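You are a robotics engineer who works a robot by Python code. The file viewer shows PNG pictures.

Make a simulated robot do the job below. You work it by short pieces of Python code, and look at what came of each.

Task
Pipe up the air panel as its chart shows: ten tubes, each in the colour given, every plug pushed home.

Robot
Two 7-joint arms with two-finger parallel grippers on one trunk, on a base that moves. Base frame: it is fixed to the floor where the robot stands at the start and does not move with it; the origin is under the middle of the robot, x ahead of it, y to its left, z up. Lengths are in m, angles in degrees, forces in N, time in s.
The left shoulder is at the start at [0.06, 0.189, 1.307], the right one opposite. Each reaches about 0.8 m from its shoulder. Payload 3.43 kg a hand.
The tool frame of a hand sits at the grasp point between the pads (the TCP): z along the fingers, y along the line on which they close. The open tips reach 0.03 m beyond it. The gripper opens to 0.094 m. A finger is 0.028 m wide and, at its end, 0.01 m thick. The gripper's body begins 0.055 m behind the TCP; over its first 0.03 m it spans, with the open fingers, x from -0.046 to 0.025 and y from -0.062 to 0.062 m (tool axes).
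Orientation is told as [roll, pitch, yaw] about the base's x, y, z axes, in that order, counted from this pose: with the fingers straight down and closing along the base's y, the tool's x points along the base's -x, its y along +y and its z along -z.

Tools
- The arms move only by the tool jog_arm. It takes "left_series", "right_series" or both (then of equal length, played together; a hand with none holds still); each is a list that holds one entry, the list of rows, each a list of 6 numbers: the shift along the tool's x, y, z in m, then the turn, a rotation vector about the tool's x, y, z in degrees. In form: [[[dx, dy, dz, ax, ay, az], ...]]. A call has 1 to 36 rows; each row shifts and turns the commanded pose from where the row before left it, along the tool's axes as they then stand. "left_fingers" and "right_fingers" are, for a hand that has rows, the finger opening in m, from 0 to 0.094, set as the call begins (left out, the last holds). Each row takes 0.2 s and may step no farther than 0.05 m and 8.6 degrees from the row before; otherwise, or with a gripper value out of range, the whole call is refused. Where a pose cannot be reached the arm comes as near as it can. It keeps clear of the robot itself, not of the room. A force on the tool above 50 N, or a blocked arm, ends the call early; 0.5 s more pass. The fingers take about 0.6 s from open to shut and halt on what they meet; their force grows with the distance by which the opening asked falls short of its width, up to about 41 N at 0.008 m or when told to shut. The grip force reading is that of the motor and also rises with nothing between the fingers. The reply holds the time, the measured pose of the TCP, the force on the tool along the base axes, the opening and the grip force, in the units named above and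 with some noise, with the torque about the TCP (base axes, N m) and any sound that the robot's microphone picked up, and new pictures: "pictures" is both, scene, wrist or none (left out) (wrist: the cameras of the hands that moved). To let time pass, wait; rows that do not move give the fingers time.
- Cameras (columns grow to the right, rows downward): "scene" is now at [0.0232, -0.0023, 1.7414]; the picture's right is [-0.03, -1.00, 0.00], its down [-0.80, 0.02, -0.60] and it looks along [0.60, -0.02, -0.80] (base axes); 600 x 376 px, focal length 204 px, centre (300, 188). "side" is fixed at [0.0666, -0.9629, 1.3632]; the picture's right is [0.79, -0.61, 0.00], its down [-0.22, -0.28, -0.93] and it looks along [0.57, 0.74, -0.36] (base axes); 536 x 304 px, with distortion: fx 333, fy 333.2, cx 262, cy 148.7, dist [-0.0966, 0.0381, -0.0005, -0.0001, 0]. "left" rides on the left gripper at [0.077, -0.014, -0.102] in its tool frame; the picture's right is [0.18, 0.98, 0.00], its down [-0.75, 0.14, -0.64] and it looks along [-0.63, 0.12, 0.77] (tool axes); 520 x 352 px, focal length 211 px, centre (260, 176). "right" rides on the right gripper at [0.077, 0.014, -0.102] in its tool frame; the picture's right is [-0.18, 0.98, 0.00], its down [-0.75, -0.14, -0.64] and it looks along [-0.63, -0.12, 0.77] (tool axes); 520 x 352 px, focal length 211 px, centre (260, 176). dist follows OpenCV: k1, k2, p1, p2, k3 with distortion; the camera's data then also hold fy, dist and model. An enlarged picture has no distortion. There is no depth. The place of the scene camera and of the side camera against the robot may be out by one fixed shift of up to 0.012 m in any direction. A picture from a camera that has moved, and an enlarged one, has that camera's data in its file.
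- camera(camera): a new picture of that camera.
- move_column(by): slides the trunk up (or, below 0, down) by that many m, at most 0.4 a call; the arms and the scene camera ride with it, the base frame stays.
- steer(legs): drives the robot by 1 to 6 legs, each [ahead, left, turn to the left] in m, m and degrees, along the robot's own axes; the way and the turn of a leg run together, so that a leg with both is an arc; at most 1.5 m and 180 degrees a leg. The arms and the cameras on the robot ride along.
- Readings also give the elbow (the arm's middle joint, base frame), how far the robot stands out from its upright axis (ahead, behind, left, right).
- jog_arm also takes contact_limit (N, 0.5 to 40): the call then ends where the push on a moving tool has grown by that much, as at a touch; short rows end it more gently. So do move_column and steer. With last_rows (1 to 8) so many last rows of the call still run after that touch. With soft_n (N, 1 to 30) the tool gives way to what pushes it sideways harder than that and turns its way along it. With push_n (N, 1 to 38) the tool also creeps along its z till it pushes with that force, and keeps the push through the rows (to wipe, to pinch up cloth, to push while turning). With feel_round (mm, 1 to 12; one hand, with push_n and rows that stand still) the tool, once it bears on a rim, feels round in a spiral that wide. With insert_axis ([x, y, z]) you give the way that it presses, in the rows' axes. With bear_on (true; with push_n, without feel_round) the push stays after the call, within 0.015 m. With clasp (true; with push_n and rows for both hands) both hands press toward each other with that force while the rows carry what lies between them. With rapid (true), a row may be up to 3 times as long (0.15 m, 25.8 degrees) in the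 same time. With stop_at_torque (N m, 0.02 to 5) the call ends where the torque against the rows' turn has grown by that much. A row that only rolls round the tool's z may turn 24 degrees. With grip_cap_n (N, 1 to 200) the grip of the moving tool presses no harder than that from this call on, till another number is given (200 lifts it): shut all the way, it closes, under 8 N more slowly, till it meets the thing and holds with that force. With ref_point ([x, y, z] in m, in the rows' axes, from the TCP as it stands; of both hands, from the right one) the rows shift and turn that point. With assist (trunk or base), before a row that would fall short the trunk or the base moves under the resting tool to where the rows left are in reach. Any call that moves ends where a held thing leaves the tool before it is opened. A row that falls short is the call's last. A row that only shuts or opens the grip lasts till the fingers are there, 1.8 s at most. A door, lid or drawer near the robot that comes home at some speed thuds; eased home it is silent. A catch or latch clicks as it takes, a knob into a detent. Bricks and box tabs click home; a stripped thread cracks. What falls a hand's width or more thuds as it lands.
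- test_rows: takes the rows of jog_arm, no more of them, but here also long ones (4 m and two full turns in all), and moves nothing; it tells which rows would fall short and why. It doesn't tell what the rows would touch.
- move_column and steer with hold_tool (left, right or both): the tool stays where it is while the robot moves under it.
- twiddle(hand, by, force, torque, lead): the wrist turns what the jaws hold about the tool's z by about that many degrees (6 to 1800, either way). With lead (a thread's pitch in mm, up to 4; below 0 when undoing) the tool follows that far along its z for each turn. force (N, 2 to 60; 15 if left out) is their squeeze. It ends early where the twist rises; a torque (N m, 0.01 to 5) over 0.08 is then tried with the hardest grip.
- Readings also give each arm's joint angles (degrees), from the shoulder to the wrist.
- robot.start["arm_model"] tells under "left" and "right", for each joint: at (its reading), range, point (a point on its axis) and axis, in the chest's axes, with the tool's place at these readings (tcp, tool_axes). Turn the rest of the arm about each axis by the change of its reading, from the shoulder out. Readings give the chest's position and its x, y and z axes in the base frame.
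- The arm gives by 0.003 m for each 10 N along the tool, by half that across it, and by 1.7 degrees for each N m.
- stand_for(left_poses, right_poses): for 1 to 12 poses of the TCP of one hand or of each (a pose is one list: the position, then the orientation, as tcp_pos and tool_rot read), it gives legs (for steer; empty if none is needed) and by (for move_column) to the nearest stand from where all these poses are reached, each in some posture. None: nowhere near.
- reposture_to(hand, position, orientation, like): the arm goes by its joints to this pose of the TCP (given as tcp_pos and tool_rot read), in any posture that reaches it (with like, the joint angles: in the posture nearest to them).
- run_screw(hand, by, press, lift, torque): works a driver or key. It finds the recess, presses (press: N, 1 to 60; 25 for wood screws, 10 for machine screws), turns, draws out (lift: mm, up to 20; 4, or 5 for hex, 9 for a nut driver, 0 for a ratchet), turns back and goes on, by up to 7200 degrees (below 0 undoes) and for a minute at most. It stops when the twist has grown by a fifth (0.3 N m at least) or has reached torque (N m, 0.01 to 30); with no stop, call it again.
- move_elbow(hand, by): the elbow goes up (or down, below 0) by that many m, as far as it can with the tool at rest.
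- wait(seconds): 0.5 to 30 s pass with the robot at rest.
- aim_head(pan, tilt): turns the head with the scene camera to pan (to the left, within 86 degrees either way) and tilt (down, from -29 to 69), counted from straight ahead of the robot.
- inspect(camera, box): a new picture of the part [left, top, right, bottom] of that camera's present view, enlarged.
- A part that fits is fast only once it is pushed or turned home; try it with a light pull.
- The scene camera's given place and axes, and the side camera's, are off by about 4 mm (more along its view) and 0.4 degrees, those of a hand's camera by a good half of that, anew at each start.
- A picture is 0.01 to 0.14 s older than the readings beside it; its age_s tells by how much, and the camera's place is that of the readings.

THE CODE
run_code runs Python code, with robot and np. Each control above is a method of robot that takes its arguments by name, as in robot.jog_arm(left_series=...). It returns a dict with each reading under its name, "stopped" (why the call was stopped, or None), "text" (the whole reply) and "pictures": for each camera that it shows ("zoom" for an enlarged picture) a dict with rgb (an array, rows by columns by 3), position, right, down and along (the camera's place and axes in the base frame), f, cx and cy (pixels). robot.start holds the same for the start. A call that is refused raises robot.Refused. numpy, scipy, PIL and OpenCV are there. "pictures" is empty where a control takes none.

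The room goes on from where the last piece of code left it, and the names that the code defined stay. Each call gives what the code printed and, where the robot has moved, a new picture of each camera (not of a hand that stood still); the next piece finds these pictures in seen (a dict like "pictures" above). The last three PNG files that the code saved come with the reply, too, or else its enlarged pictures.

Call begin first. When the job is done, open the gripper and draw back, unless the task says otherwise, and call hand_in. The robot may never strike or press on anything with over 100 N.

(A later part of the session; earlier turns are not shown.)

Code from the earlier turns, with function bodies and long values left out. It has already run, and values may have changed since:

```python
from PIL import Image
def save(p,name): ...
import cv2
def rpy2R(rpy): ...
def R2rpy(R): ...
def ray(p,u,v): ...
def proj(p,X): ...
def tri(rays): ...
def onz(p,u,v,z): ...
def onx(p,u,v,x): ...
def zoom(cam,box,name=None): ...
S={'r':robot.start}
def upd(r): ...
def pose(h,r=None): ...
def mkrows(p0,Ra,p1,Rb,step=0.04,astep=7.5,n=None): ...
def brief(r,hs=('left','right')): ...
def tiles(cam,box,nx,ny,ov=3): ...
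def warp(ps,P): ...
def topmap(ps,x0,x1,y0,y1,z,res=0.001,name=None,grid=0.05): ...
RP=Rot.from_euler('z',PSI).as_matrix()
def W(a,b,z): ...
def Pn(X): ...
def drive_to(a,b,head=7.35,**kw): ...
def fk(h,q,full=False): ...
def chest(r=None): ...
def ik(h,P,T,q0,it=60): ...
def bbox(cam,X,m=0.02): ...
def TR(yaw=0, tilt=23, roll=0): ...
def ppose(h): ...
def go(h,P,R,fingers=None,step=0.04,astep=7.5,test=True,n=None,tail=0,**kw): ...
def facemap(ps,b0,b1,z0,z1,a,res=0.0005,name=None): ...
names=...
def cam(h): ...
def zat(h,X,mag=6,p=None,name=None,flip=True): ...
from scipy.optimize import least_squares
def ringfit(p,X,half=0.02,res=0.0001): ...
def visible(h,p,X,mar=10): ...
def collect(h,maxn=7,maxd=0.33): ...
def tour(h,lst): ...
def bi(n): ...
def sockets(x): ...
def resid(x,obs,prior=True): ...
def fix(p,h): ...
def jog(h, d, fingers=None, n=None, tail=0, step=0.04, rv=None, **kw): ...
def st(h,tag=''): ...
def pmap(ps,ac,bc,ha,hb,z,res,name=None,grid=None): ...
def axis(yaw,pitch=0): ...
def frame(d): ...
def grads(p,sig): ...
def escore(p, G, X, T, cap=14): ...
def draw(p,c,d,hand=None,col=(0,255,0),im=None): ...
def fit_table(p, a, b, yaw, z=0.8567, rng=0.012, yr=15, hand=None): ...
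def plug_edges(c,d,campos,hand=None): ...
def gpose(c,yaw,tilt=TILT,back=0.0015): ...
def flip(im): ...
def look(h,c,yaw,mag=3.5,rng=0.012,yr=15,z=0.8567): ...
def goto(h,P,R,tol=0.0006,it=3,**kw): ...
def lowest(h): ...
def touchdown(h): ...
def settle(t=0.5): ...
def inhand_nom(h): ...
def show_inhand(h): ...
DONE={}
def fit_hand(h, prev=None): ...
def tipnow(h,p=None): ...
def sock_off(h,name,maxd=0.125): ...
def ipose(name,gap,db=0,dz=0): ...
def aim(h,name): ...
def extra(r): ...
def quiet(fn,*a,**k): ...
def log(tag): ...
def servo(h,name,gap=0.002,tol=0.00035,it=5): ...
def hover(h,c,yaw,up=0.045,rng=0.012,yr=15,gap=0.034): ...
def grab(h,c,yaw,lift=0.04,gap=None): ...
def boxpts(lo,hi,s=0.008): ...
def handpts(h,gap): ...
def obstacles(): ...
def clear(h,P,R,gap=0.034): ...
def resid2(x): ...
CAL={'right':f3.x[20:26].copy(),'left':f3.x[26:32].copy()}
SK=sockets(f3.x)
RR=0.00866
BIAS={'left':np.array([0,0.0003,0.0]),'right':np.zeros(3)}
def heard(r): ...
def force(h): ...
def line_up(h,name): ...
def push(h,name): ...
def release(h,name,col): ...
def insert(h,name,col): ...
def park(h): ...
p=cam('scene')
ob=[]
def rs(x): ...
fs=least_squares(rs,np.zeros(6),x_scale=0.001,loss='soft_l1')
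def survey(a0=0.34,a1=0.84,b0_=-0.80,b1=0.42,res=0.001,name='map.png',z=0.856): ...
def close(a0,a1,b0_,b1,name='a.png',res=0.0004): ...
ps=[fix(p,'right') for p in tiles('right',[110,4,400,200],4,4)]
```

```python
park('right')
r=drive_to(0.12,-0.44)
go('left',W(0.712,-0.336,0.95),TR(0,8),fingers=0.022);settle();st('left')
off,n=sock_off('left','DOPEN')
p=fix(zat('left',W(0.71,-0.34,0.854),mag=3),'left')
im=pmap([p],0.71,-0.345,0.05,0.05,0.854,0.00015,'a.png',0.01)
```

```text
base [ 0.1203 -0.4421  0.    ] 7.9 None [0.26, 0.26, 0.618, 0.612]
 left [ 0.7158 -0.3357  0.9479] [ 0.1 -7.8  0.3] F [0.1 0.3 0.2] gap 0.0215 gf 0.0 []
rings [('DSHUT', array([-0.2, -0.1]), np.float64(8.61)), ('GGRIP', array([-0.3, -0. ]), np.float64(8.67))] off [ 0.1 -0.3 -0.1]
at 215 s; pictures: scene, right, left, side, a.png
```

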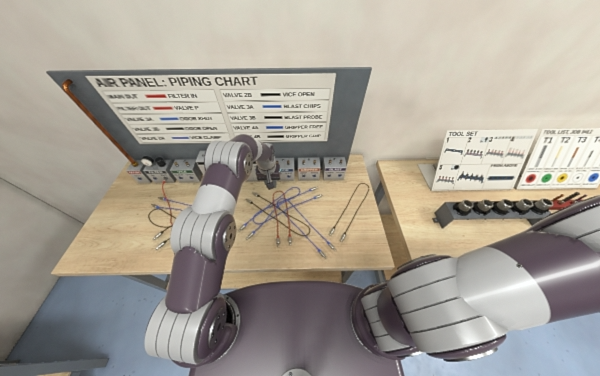

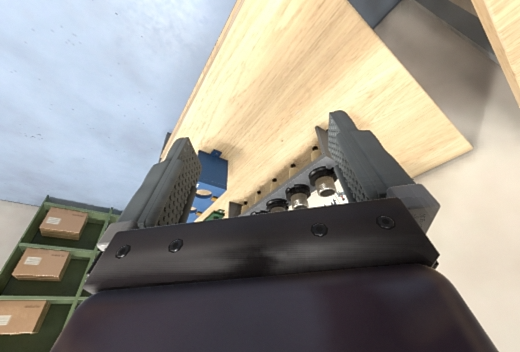

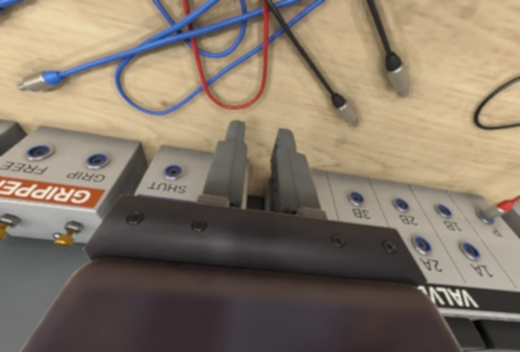

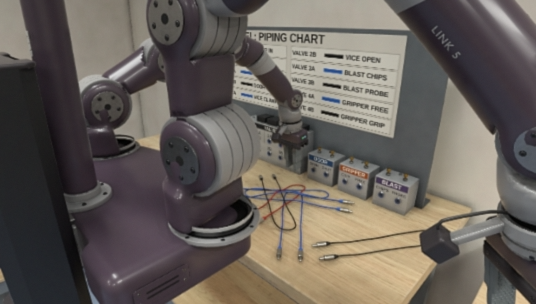

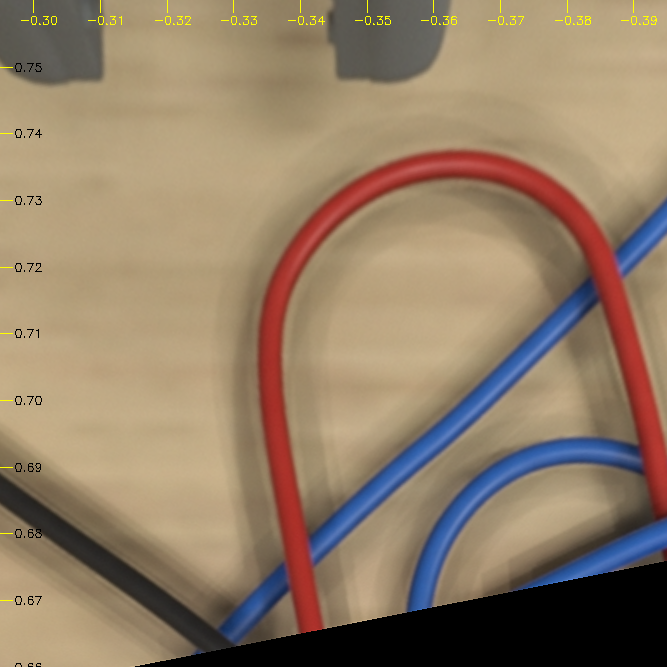

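```python
def pinch(h,a,b,yaw,tilt=4,gap=0.02,cap=10):
    R=TR(yaw,tilt);P=W(a,b,0)-axis(yaw)*0.03*np.sin(np.radians(tilt));P[2]=0.8815
    print('clear',clear(h,P,R,gap))
    go(h,P+[0,0,0.03],R,fingers=gap);go(h,P+[0,0,0.007],R);touchdown(h)
    jog(h,[0,0,0.0004],fingers=0.0,tail=7,grip_cap_n=cap);st(h,'pinched')
pinch('left',0.720,-0.340,-27)
jog('left',[0,0,0.06],step=0.01);settle();st('left')
z=zat('left',pose('left')[0]+[0,0,-0.05],mag=2,name='a.png')
```

```text
clear 0.017749174693476477
STOPPED: stopped in row 10 (left hand): the force on the tool changed by as much as was asked; the commanded pose now l
touch left [ 0.7198 -0.3386  0.8819] [ -0.2  -4.1 -27. ] F [-0.4  0.2 -1. ] gap 0.0194 gf 0.1 []
pinched left [ 0.7203 -0.3389  0.8822] [ -0.4  -4.2 -27.2] F [-0.  -0.3 -0.3] gap 0.0037 gf 10.0 []
 left [ 0.7188 -0.3408  0.9428] [ -0.4  -4.2 -27.2] F [-0.7 -0.2  0.2] gap 0.0037 gf 10.0 []
at 225 s; pictures: scene, left, side, a.png
```

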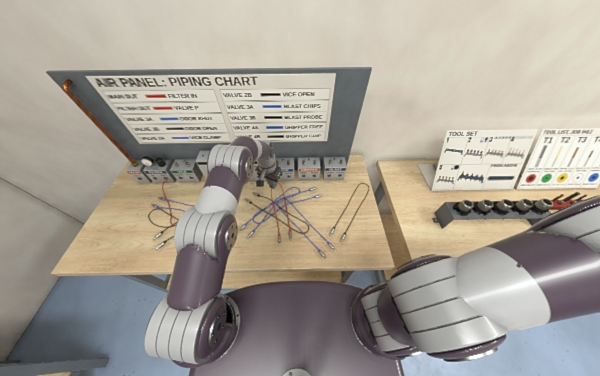

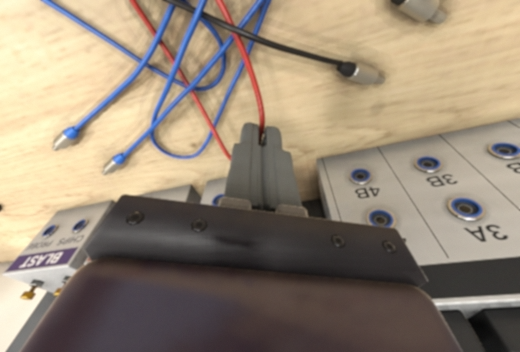

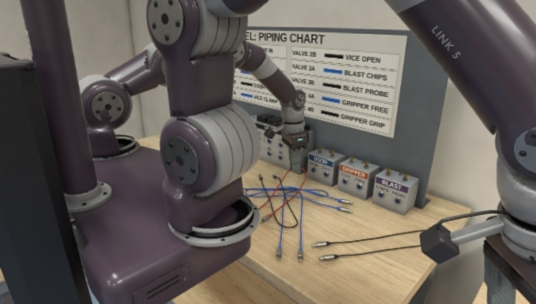

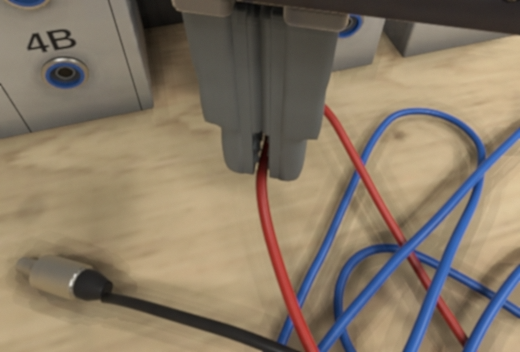

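```python
ims=[]
def sidez(box): return zoom('side',box)['rgb']
go('left',W(0.70,-0.35,0.98),TR(-10,12),step=0.012);settle();ims.append(sidez([225,110,385,260]))
for i in range(2):
    r=upd(robot.move_column(by=0.07));settle();st('left');print(heard(r));ims.append(sidez([225,110,385,260]))
Image.fromarray(np.hstack(ims)).save('a.png')
```

```text
left [ 0.7009 -0.3509  1.0478] [  0.1 -12.2 -10.2] F [0.6 0.5 0.1] gap 0.0036 gf 9.7 []
[]
 left [ 0.7013 -0.3511  1.1185] [  0.2 -12.2 -10.2] F [-0.5 -0.6  0.3] gap 0.0036 gf 9.5 []
[]
at 232 s; pictures: scene, right, left, side, a.png
```

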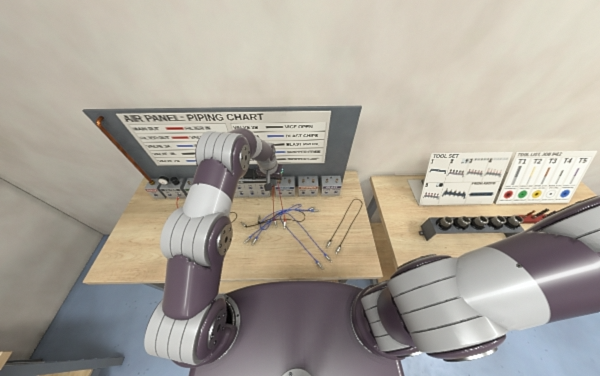

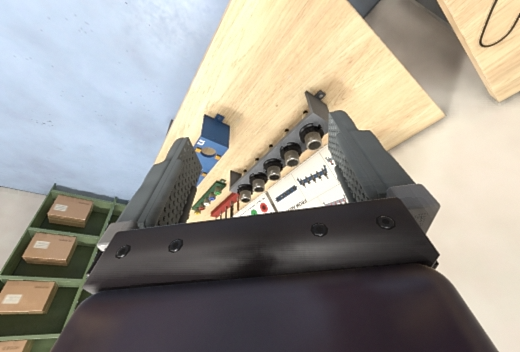

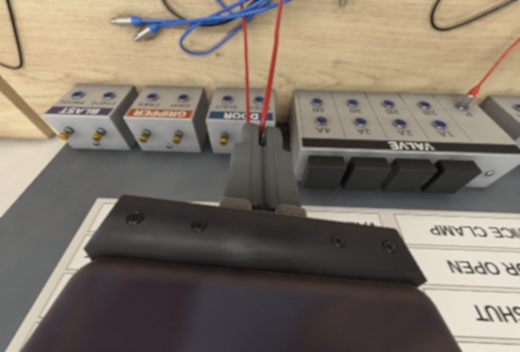

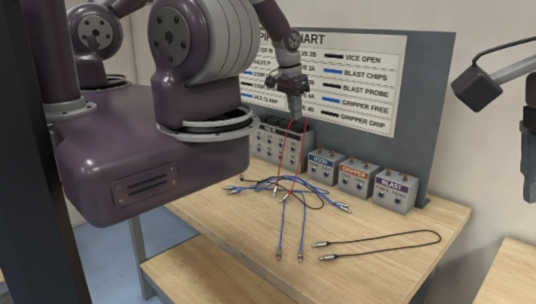

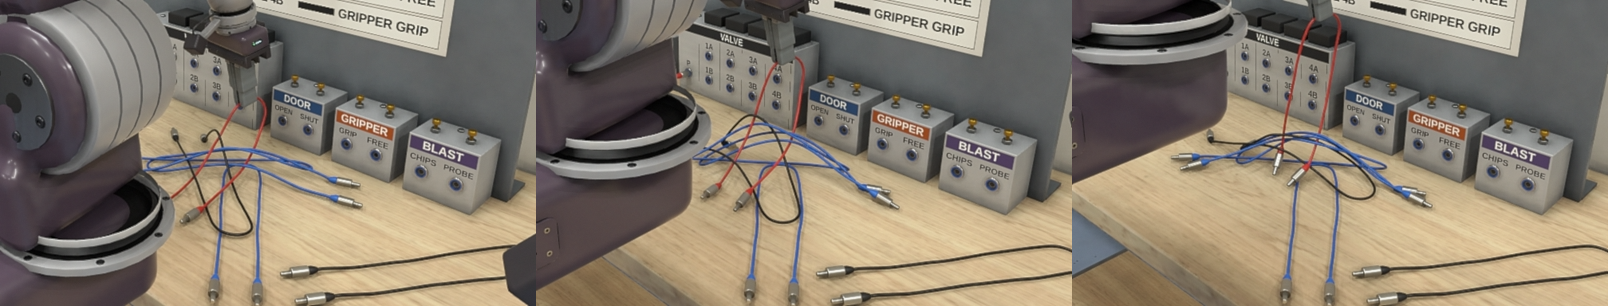

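```python
ims=[]
r=upd(robot.move_column(by=0.05));settle();st('left');ims.append(sidez([235,130,355,215]))
go('left',W(0.67,-0.36,1.21),TR(-10,22),step=0.012);settle();st('left');ims.append(sidez([235,130,355,215]))
Image.fromarray(np.hstack(ims)).save('a.png')
```

```text
left [ 0.7013 -0.3504  1.1678] [  0.1 -12.2 -10.2] F [-0.7  0.4 -0.8] gap 0.0036 gf 9.4 []
 left [ 0.669  -0.3597  1.2122] [ -0.2 -21.9  -9.6] F [ 0.6 -0.9  0.5] gap 0.0036 gf 10.1 []
at 237 s; pictures: scene, right, left, side, a.png
```

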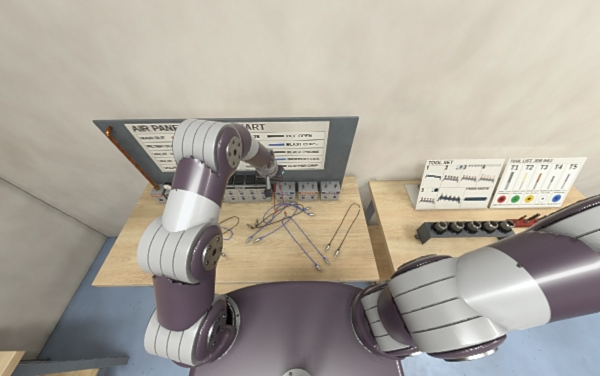

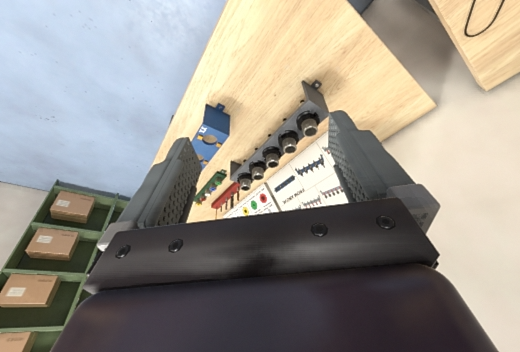

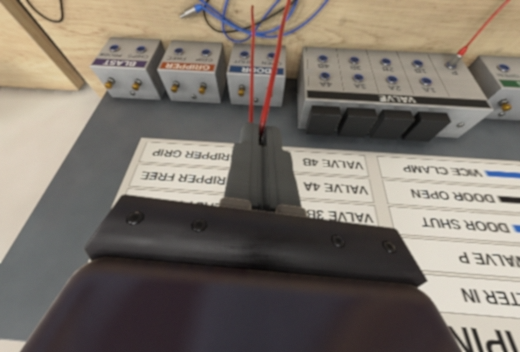

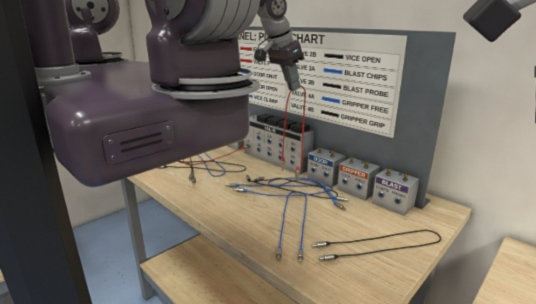

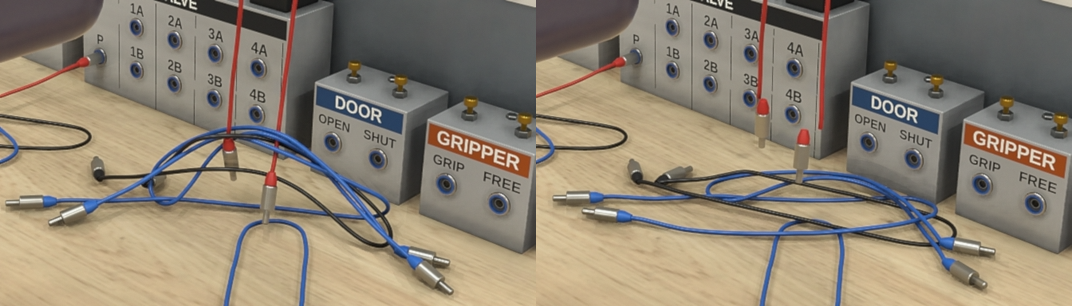

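```python
ims=[]
for i in range(3):
    r=settle(0.7);print(heard(r));ims.append(sidez([250,135,340,190]))
Image.fromarray(np.hstack(ims)).save('a.png')
```

```text
[]
[]
[]
at 243 s; pictures: scene, side, a.png
```

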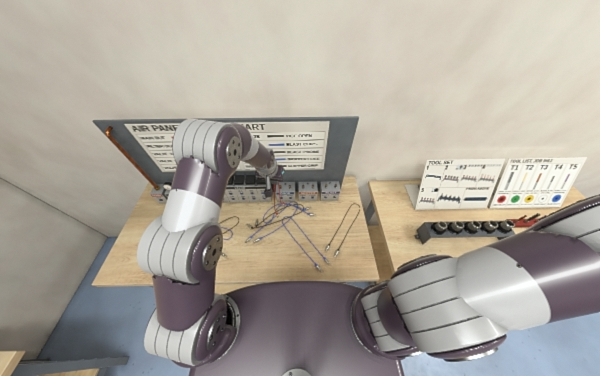

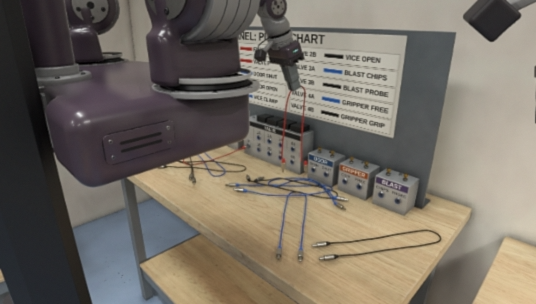

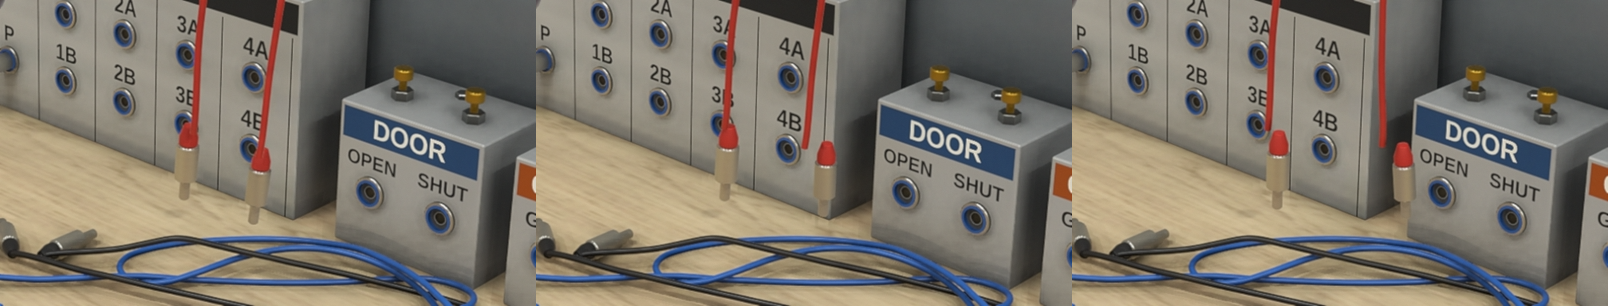

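```python
print(Pn(onz(fix(seen['scene'],'scene'),112,283,0.85)))
jog('left',RP@np.array([-0.04,0,0.02]),step=0.01)
r=drive_to(0.12,-0.03)
st('left')
go('left',W(0.66,0.32,1.225),TR(70,15),step=0.012,astep=3);st('left')
settle(6)
z=zoom('side',[150,60,270,170],'a.png')
```

```text
[0.3796 0.3901 0.85  ]
base [ 0.1279 -0.0394  0.    ] 6.6 None [0.535, 0.259, 0.265, 0.615]
 left [0.6372 0.0288 1.2307] [  0.1 -21.8 -10.8] F [-0.   0.4 -0.2] gap 0.0036 gf 9.6 []
 left [0.6583 0.3232 1.223 ] [ -0.3 -15.1  69.9] F [-1.  -0.6  0. ] gap 0.0036 gf 10.1 []
at 263 s; pictures: scene, right, left, side, a.png
```

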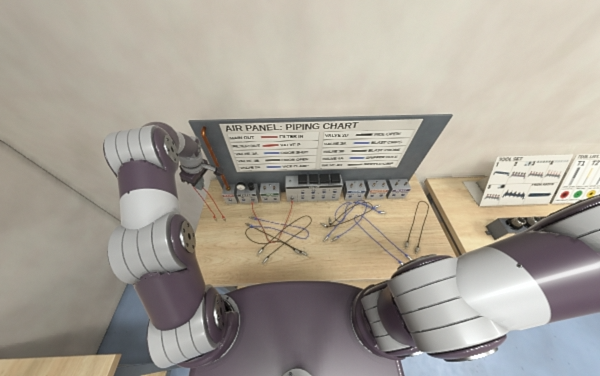

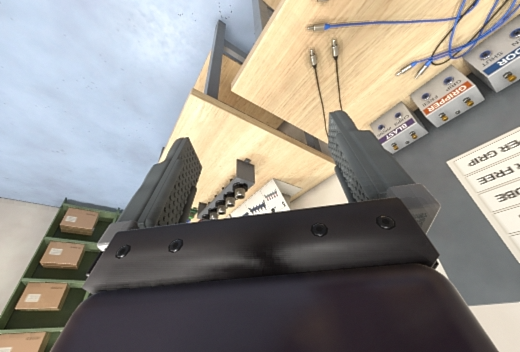

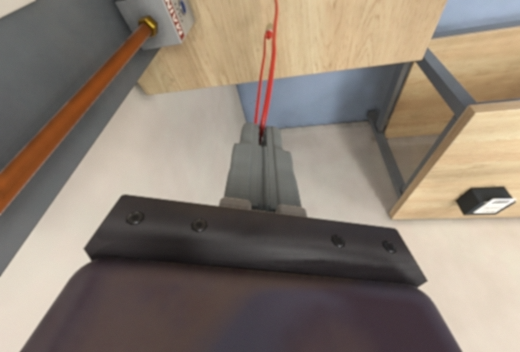

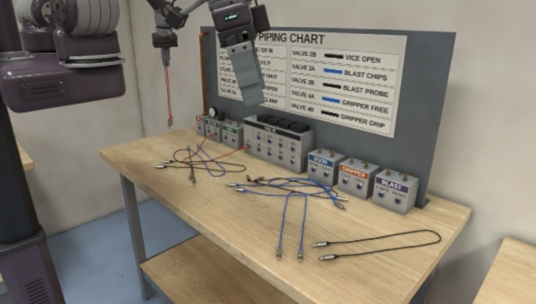

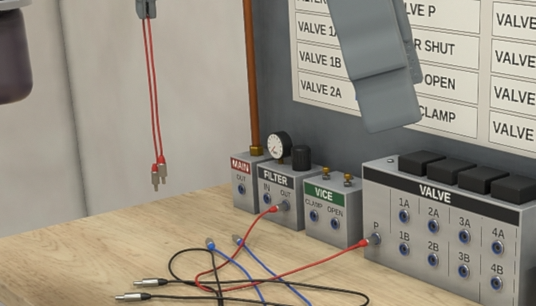

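```python
pl_=fix(seen['left'],'left');print(Pn(onz(pl_,142,93,0.85)),Pn(onz(pl_,424,62,0.85)))
def path(h,poses,step=0.02,astep=6,fingers=None,test=True,tail=0,**kw):
    p,R=pose(h);rows=[]
    for P,Rb in poses:
        rows+=mkrows(p,R,np.asarray(P,float),Rb,step,astep);p,R=np.asarray(P,float),Rb
    rows+=[[0.]*6]*tail
    for i in range(0,len(rows),36):
        a={h+'_series':[rows[i:i+36]]}
        if test:
            t=robot.test_rows(**a)['text']
            if 'every row is in reach' not in t: raise RuntimeError(t)
        if fingers is not None:a[h+'_fingers']=float(fingers)
        r=upd(robot.jog_arm(**a,**kw))
        if heard(r):print(heard(r))
        if r['stopped']:print('STOPPED:',r['stopped']);break
    return r
R=TR(75,10)
path('left',[(W(0.70,0.31,1.19),R),(W(0.70,0.31,1.15),R)],step=0.008);settle(1)
ims=[sidez([130,60,270,180])]
path('left',[(W(0.70-0.272*np.sin(t),0.31,0.885+0.262*np.cos(t)),R) for t in np.radians([15,30,45,60,75,84])],step=0.015);settle();st('left')
ims.append(sidez([100,90,240,190]));Image.fromarray(np.hstack(ims)).save('a.png')
```

```text
[0.9988 0.4695 0.85  ] [0.3704 0.4839 0.85  ]
 left [0.4278 0.3109 0.9118] [ 0.3 -9.9 75.2] F [ 0.1  0.7 -0.2] gap 0.0033 gf 9.7 []
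at 279 s; pictures: scene, left, side, a.png
```

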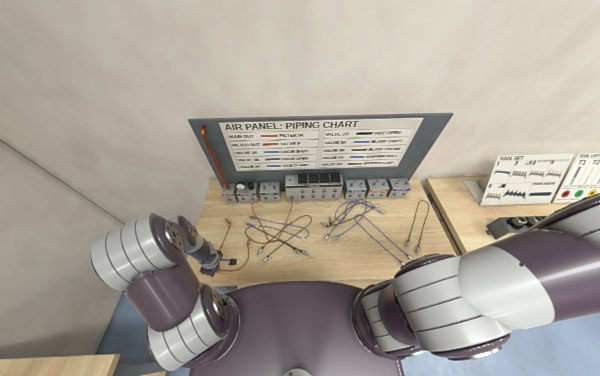

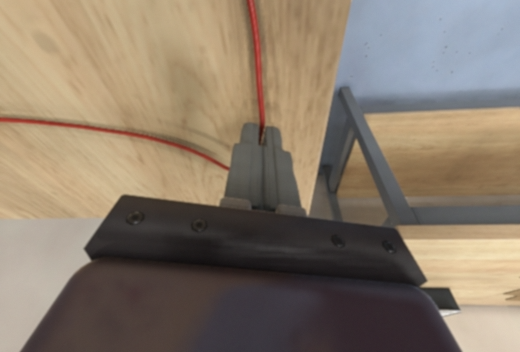

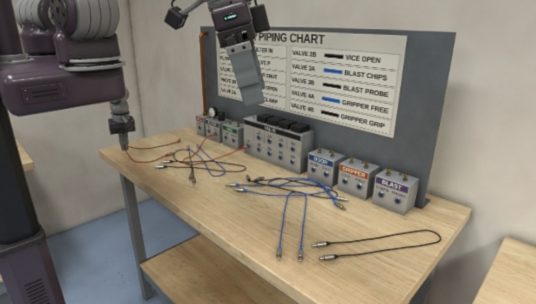

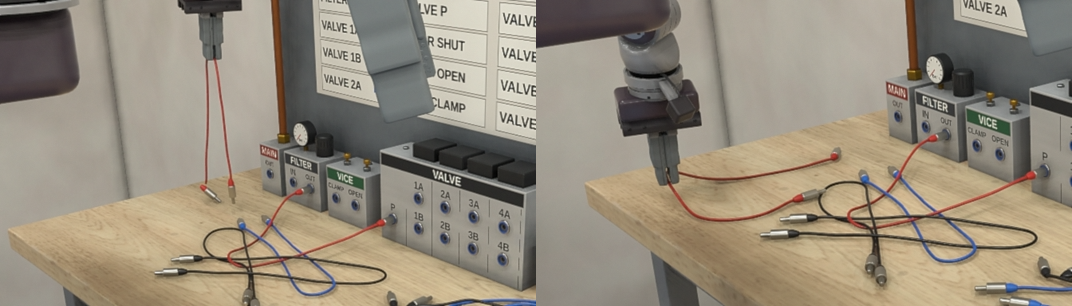

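```python
path('left',[(W(0.425,0.37,0.90),R),(W(0.425,0.37,0.886),R)],step=0.01)
jog('left',[0,0,0],fingers=0.03,tail=3,grip_cap_n=200)
jog('left',[0,0,0.12],step=0.03)
go('left',W(0.36,0.52,1.1),TR(45,15))
r=upd(robot.move_column(by=-0.13));settle();print(r['chest position'])
im=survey(b0_=-0.80,b1=0.46)
```

```text
[0.1293, -0.0247, 1.2702]
at 288 s; pictures: scene, right, left, side, map.png
```

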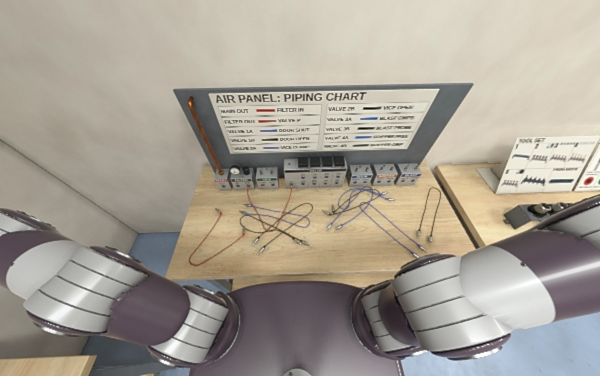

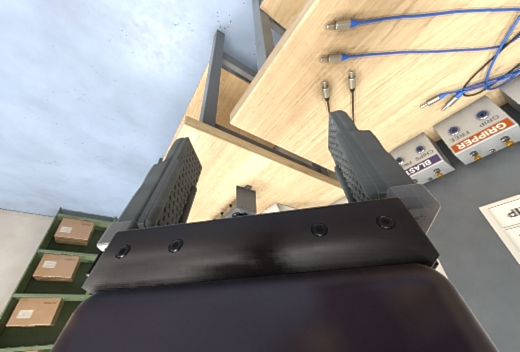

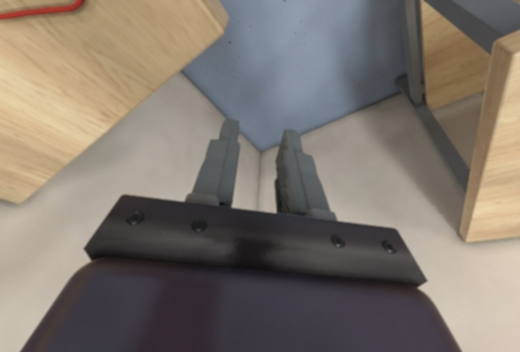

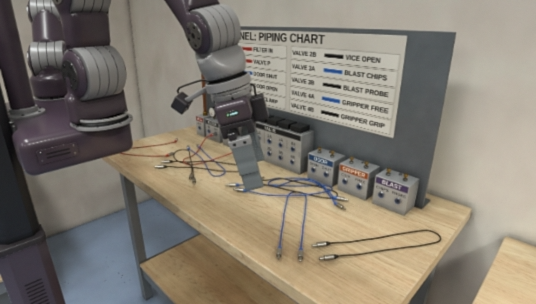

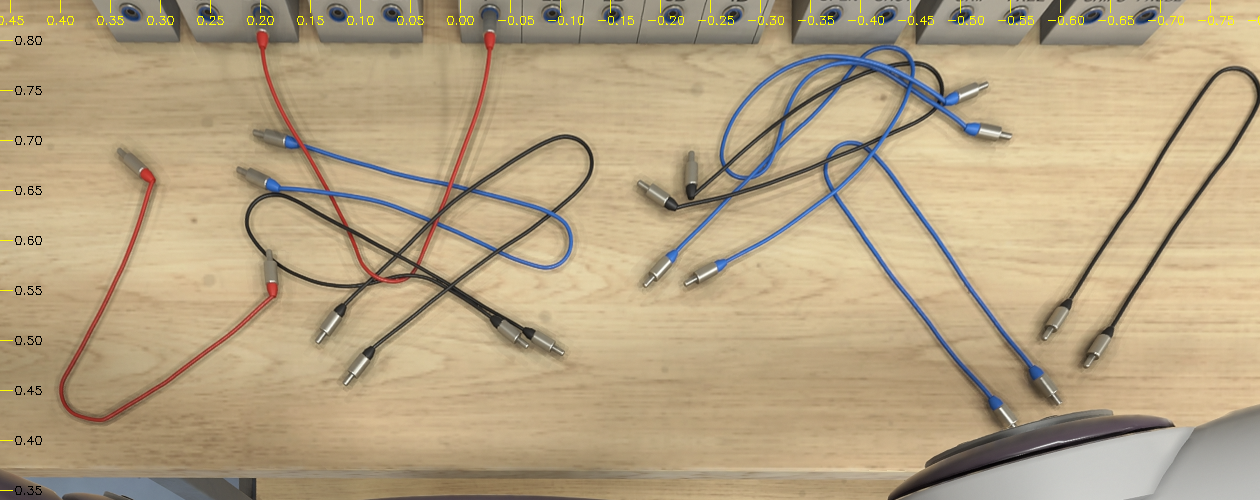

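```python
LAT={'left':-0.0009,'right':0.0}
h='left'
c,yaw,s,im=hover(h,[0.683,0.334],46);Image.fromarray(im).save('b.png')
assert s>0.5
grab(h,c,yaw)
P,R=ipose('MAIN',0.02,db=-0.036);go(h,P,R);settle();st(h)
im=fit_hand(h);e,n=aim(h,'MAIN')
```

```text
hover left [0.6653 0.3168 0.932 ] [ -0.  -19.8  46.1] F [-0.3 -0.3  1. ] gap 0.0341 gf 0.1 []
plug [0.6822 0.331  0.8567] 48.1 score 0.51
plug [0.6832 0.3324 0.8567] 48.1 score 0.62
STOPPED: stopped in row 7 (left hand): the force on the tool changed by as much as was asked; the commanded pose now li
touch left [0.6676 0.315  0.883 ] [  0.2 -19.6  47.9] F [-0.1  0.3  0. ] gap 0.0341 gf 0.1 []
lowest 0.8501
fine [-1.7  1.   0.2] 0.66
shut left [0.6635 0.3131 0.8833] [  0.  -19.5  48.1] F [-0.2  0.   0.9] gap 0.0113 gf 41.7 []
lifted left [0.6645 0.3137 0.9225] [  0.  -19.5  48.1] F [ 0.6 -0.1 -0.5] gap 0.0113 gf 41.1 []
inhand ax,lat,up(mm) [ 0.6 -1.3  0.6] pitch,yaw [-1.5  0.2] score 0.77 tip off [ 0.6 -1.2 -0.2]
 left [0.7424 0.2792 0.9183] [  0.2 -20.3   0.2] F [0.2 0.2 0. ] gap 0.0113 gf 41.3 []
inhand ax,lat,up(mm) [ 1.  -1.2 -0.6] pitch,yaw [-0.1 -0.7] score 0.73 tip off [ 1.  -1.6 -0.6]
rings [('FIN', array([ 0.4, -0.4]), np.float64(8.54))] off [ 1.1  0.2 -1. ]
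to go (mm) [19.4 36.4 -1.6] dir [ 1.    -0.008  0.005]
at 302 s; pictures: scene, left, side, b.png, a.png
```

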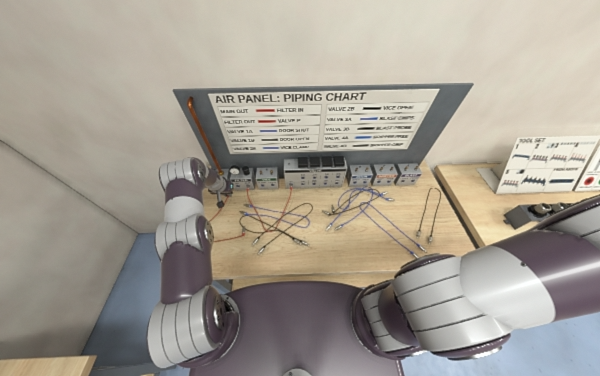

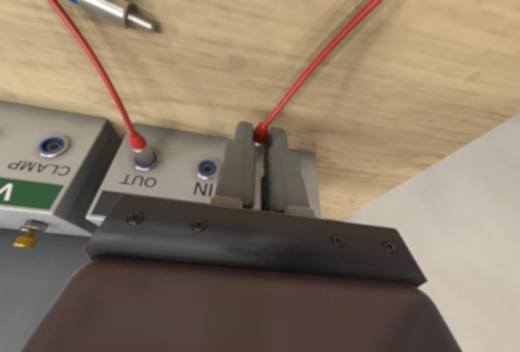

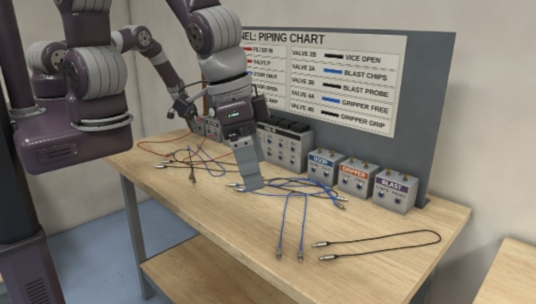

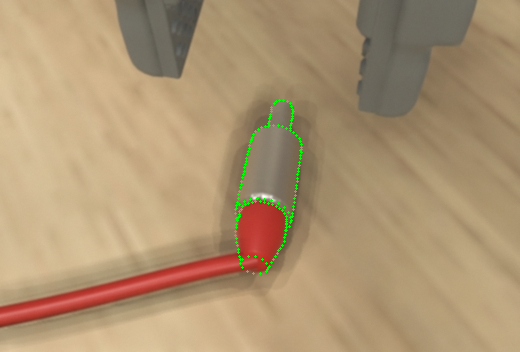

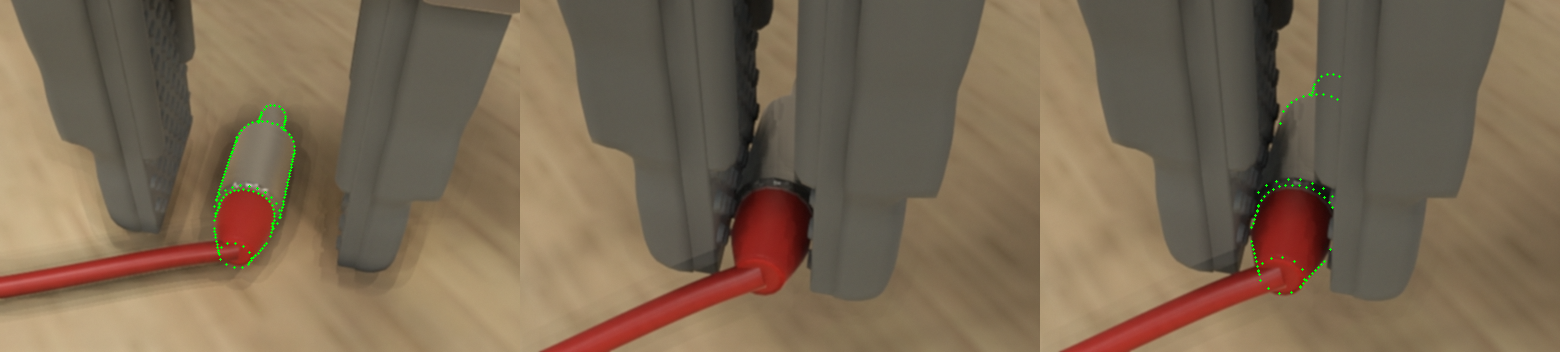

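```python
def sock_off(h,name,maxd=0.125):
    p=cam(h);pf=fix(p,h);rows=[];used=[];S['rings']={}
    for n in sorted(names,key=lambda n:np.linalg.norm(SK[n]-SK[name])):
        if n in DONE or np.linalg.norm(SK[n]-SK[name])>maxd:continue
        u,v=proj(pf,W(*SK[n]))
        if not(15<u<505 and 15<v<205-(u-260)*(0.13 if h=='right' else -0.13)):continue
        z=fix(zat(h,W(*SK[n]),p=p),h);f=ringfit(z,SK[n],half=0.016)
        if f is None or f[2]<58 or np.linalg.norm(f[0]-SK[n])>0.007:continue
        o=Pn(z['position']);X=o+(f[0]-o)*RR/f[1];d=(f[0]-o)/np.linalg.norm(f[0]-o)
        rows.append((X-SK[n],d,n));used.append((n,((f[0]-SK[n])*1000).round(1)[1:],round(float(f[1])*1000,2)));S['rings'][n]=f[0]
    A=np.diag(1/np.array([0.0009,0.002,0.002])**2);b=np.zeros(3)
    for e,d,n in rows:
        Wm=(np.eye(3)-np.outer(d,d))/0.00015**2+np.outer(d,d)/0.002**2;A=A+Wm;b+=Wm@e
    off=np.linalg.solve(A,b);print('rings',used,'off',(off*1000).round(1));return off,len(rows)
P,R=ipose('MAIN',0.02,db=0.038);go(h,P,R);settle();st(h)
im=fit_hand(h);e,n=aim(h,'MAIN');print(S['rings']);Image.fromarray(im).save('a.png')
```

```text
left [0.7414 0.35   0.9169] [ -0.1 -19.9  -0.1] F [ 0.   0.  -0.4] gap 0.0113 gf 40.8 []
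inhand ax,lat,up(mm) [ 0.9 -1.  -0.5] pitch,yaw [0.7 0.4] score 0.8 tip off [ 0.9 -0.8 -0.1]
rings [('MAIN', array([ 0.8, -1.1]), 8.59), ('FIN', array([ 0.7, -1. ]), 8.64)] off [-0.   0.8 -1. ]
to go (mm) [ 21.1 -35.5  -0. ] dir [1.    0.005 0.008]
{'MAIN': array([0.7998, 0.3151, 0.8888]), 'FIN': array([0.7995, 0.2412, 0.8889])}
at 303 s; pictures: scene, left, side, a.png
```

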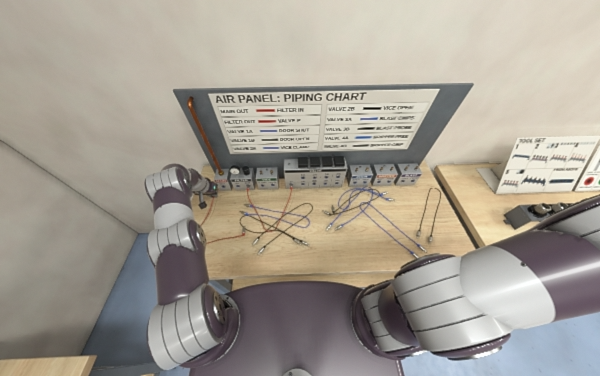

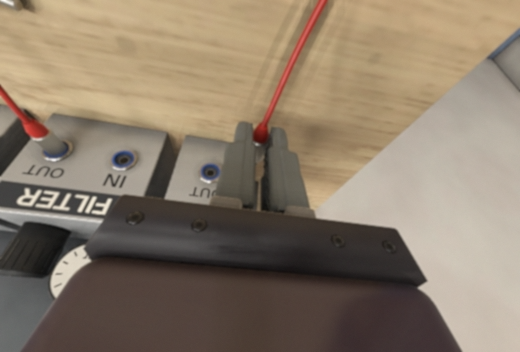

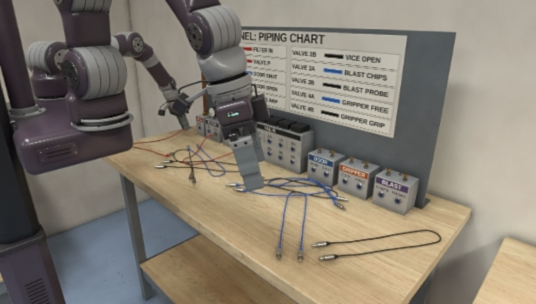

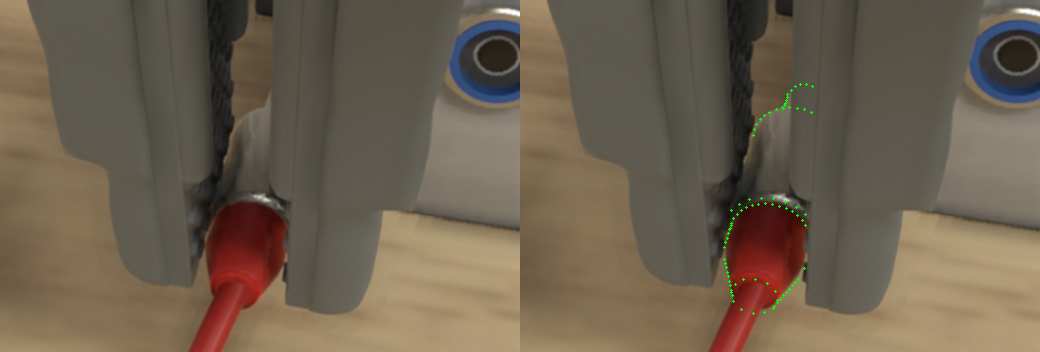

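```python
SK['MAIN'][1]=0.3144
insert(h,'MAIN','red')
```

```text
aim [ 21.3 -35.5  -0.1] 2
aim [ 5.  -0.8 -0.3] 1
aim [ 3.8 -0.5 -0.1] 1
aim [-0.7  0.2  1.5] 1
2.2:(-0,1,0) 3.7:(-1,-0,0) 5.2:(-2,-1,2) 6.2:(-5,-1,3) 8.7:(-4,-1,3) 8.9:(-4,1,3) 9.8:(-7,-0,4) 10.3:(-10,1,6) 12.0:(-13,1,5) 14.5:(-10,1,3)['heard: snap'] 14.9:(-14,0,6) 16.5:(-17,1,4) 16.6:(-22,1,5)
snap True depth [-14.8  -0.4   0.3] 1
pull -14.3 -7.4 -6.4 -1.9 -2.5 -0.7 3.1 depth [-15.7   0.1   0.8] 1
[]
[]
off left [0.7605 0.3165 0.9675] [ -0.1 -19.7  -0.1] F [0.3 0.1 0.3] gap 0.0283 gf 0.0 []
at 325 s; pictures: scene, left, side, c.png
```

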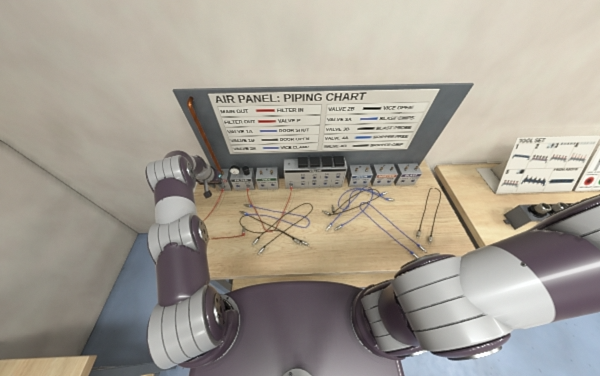

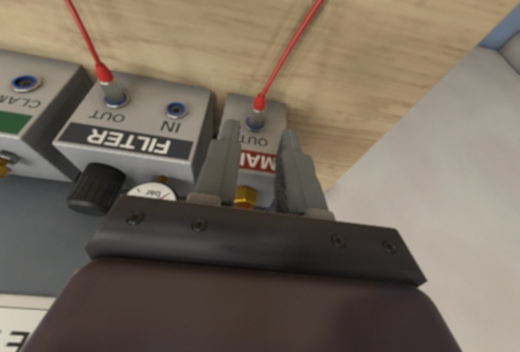

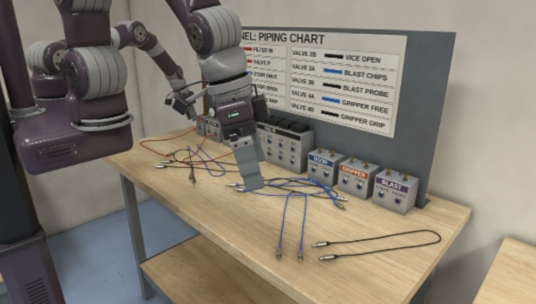

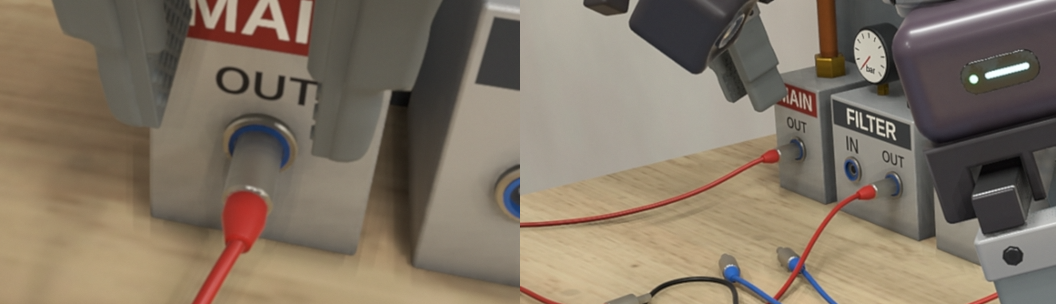

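```python
go(h,W(0.66,0.27,0.98),TR(0,20))
c,yaw,s,im=hover(h,[0.578,0.19],3,yr=25);Image.fromarray(im).save('b.png')
z=zat('side',W(0.57,0.19,0.86),name='a.png')
```

```text
hover left [0.5492 0.1851 0.9262] [  0.2 -20.1   2.8] F [-0.7  0.4 -0.3] gap 0.0341 gf 0.1 []
plug [0.5761 0.1902 0.8567] 5.0 score 0.61
at 328 s; pictures: scene, left, side, b.png, a.png
```

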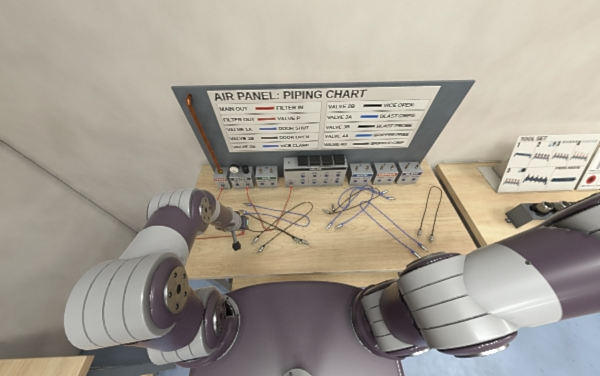

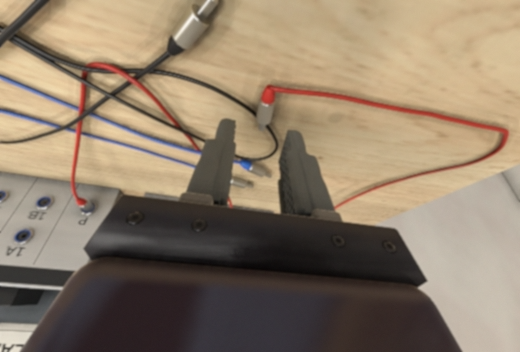

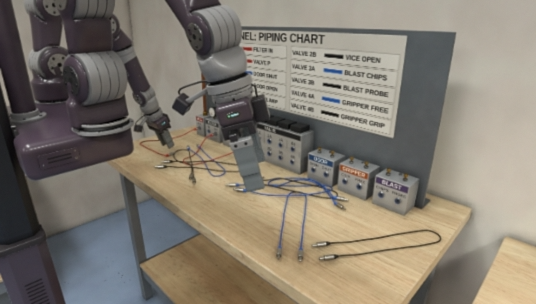

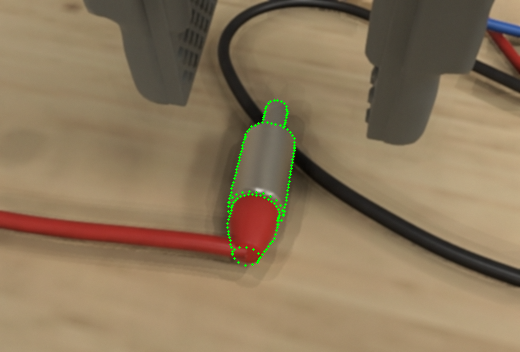

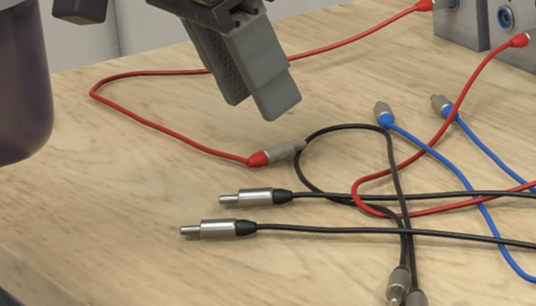

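```python
grab(h,c,yaw,lift=0.06)
P,R=ipose('FIN',0.02,db=0.036);path(h,[(W(0.66,0.26,0.945),R),(P,R)]);settle();st(h)
im=fit_hand(h);e,n=aim(h,'FIN');Image.fromarray(im).save('b.png')
```

```text
plug [0.5743 0.1901 0.8567] 5.1 score 0.6
STOPPED: stopped in row 9 (left hand): the force on the tool changed by as much as was asked; the commanded pose now li
touch left [0.5512 0.1852 0.8825] [  0.  -19.8   5. ] F [1.5 0.6 0.9] gap 0.0341 gf 0.0 []
lowest 0.8495
fine [1.4 1.8 0.2] 0.62
shut left [0.552  0.1894 0.8848] [ -0.1 -20.1   5.3] F [ 0.3  0.1 -0.7] gap 0.0114 gf 41.5 []
lifted left [0.5536 0.1889 0.9429] [ -0.1 -20.1   5.3] F [ 0.1  0.4 -0.6] gap 0.0114 gf 40.8 []
inhand ax,lat,up(mm) [-0.6 -1.  -1.1] pitch,yaw [-0.5 -0.9] score 0.75 tip off [-0.6 -1.5 -1.4]
 left [0.7406 0.2757 0.9175] [ -0.4 -20.   -0. ] F [ 0.8 -0.3 -0.1] gap 0.0114 gf 41.5 []
inhand ax,lat,up(mm) [-0.3 -0.7 -2. ] pitch,yaw [ 0.7 -0. ] score 0.78 tip off [-0.3 -0.7 -1.6]
rings [('FIN', array([-0. ,  0.3]), 8.48)] off [ 0.7 -0.1 -0.2]
to go (mm) [ 21.8 -34.6   1.3] dir [ 1.    -0.005  0.012]
at 341 s; pictures: scene, left, side, a.png, b.png
```

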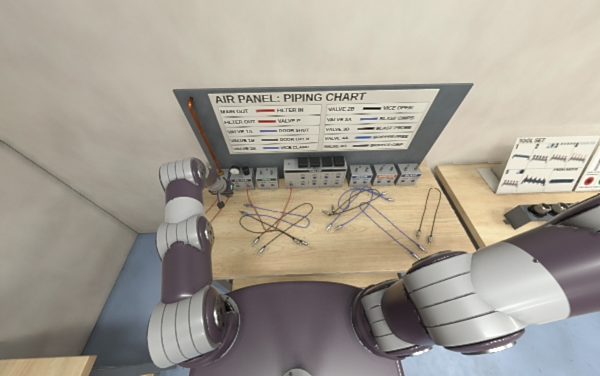

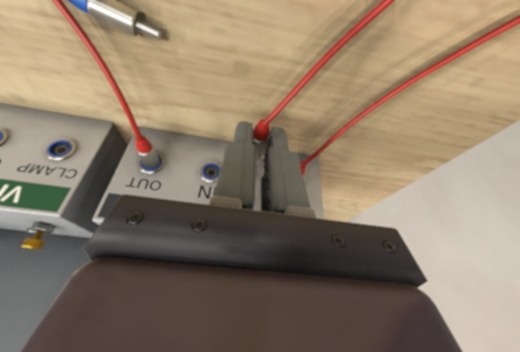

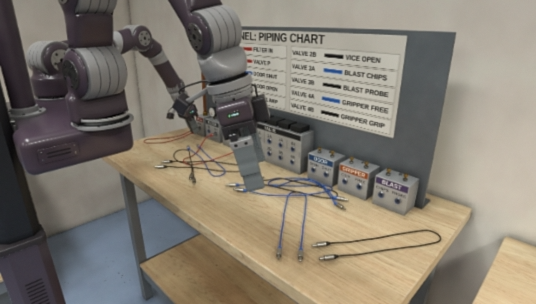

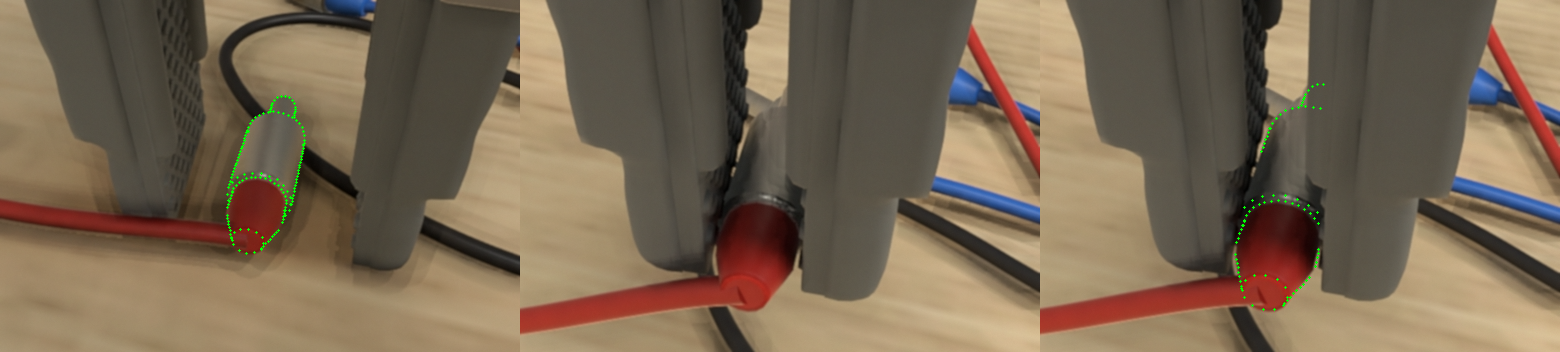

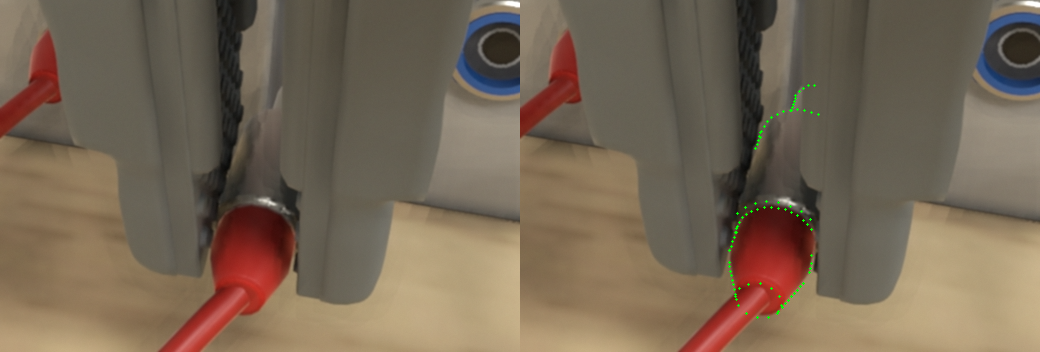

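```python
def aim(h,name):
    off,n=sock_off(h,name,maxd=0.135);tip,d=tipnow(h);e=SK[name]+off-tip
    print('to go (mm)',(e*1000).round(1),'dir',d.round(3));return e,n
insert(h,'FIN','red')
```

```text
aim [ 22.4 -34.6   0.8] 2
aim [6.1 1.7 0.9] 1
aim [ 2.7 -0.6 -0.2] 1
aim [ 1.8 -1.4 -0.3] 1
1.6:(-0,1,-1) 5.2:(-0,1,-0) 6.0:(0,-1,-2) 6.6:(-4,-2,-2) 9.8:(-4,-2,-3) 10.1:(-6,-2,-2) 10.6:(-7,-0,-1) 11.1:(-11,-1,-1) 13.3:(-14,0,2) 16.4:(-10,-0,0)['heard: snap'] 16.4:(-13,-1,1) 16.6:(-16,0,-1) 16.8:(-20,0,2)
snap True depth [-15.8  -0.2   0.9] 1
pull -15.8 -9.6 -2.9 1.2 2.2 depth [-16.1   0.1   0.9] 1
[]
[]
off left [0.7606 0.2427 0.9685] [ -0.4 -19.8  -0.3] F [0.1 0.1 0.1] gap 0.0287 gf 0.1 []
at 361 s; pictures: scene, left, side, c.png
```

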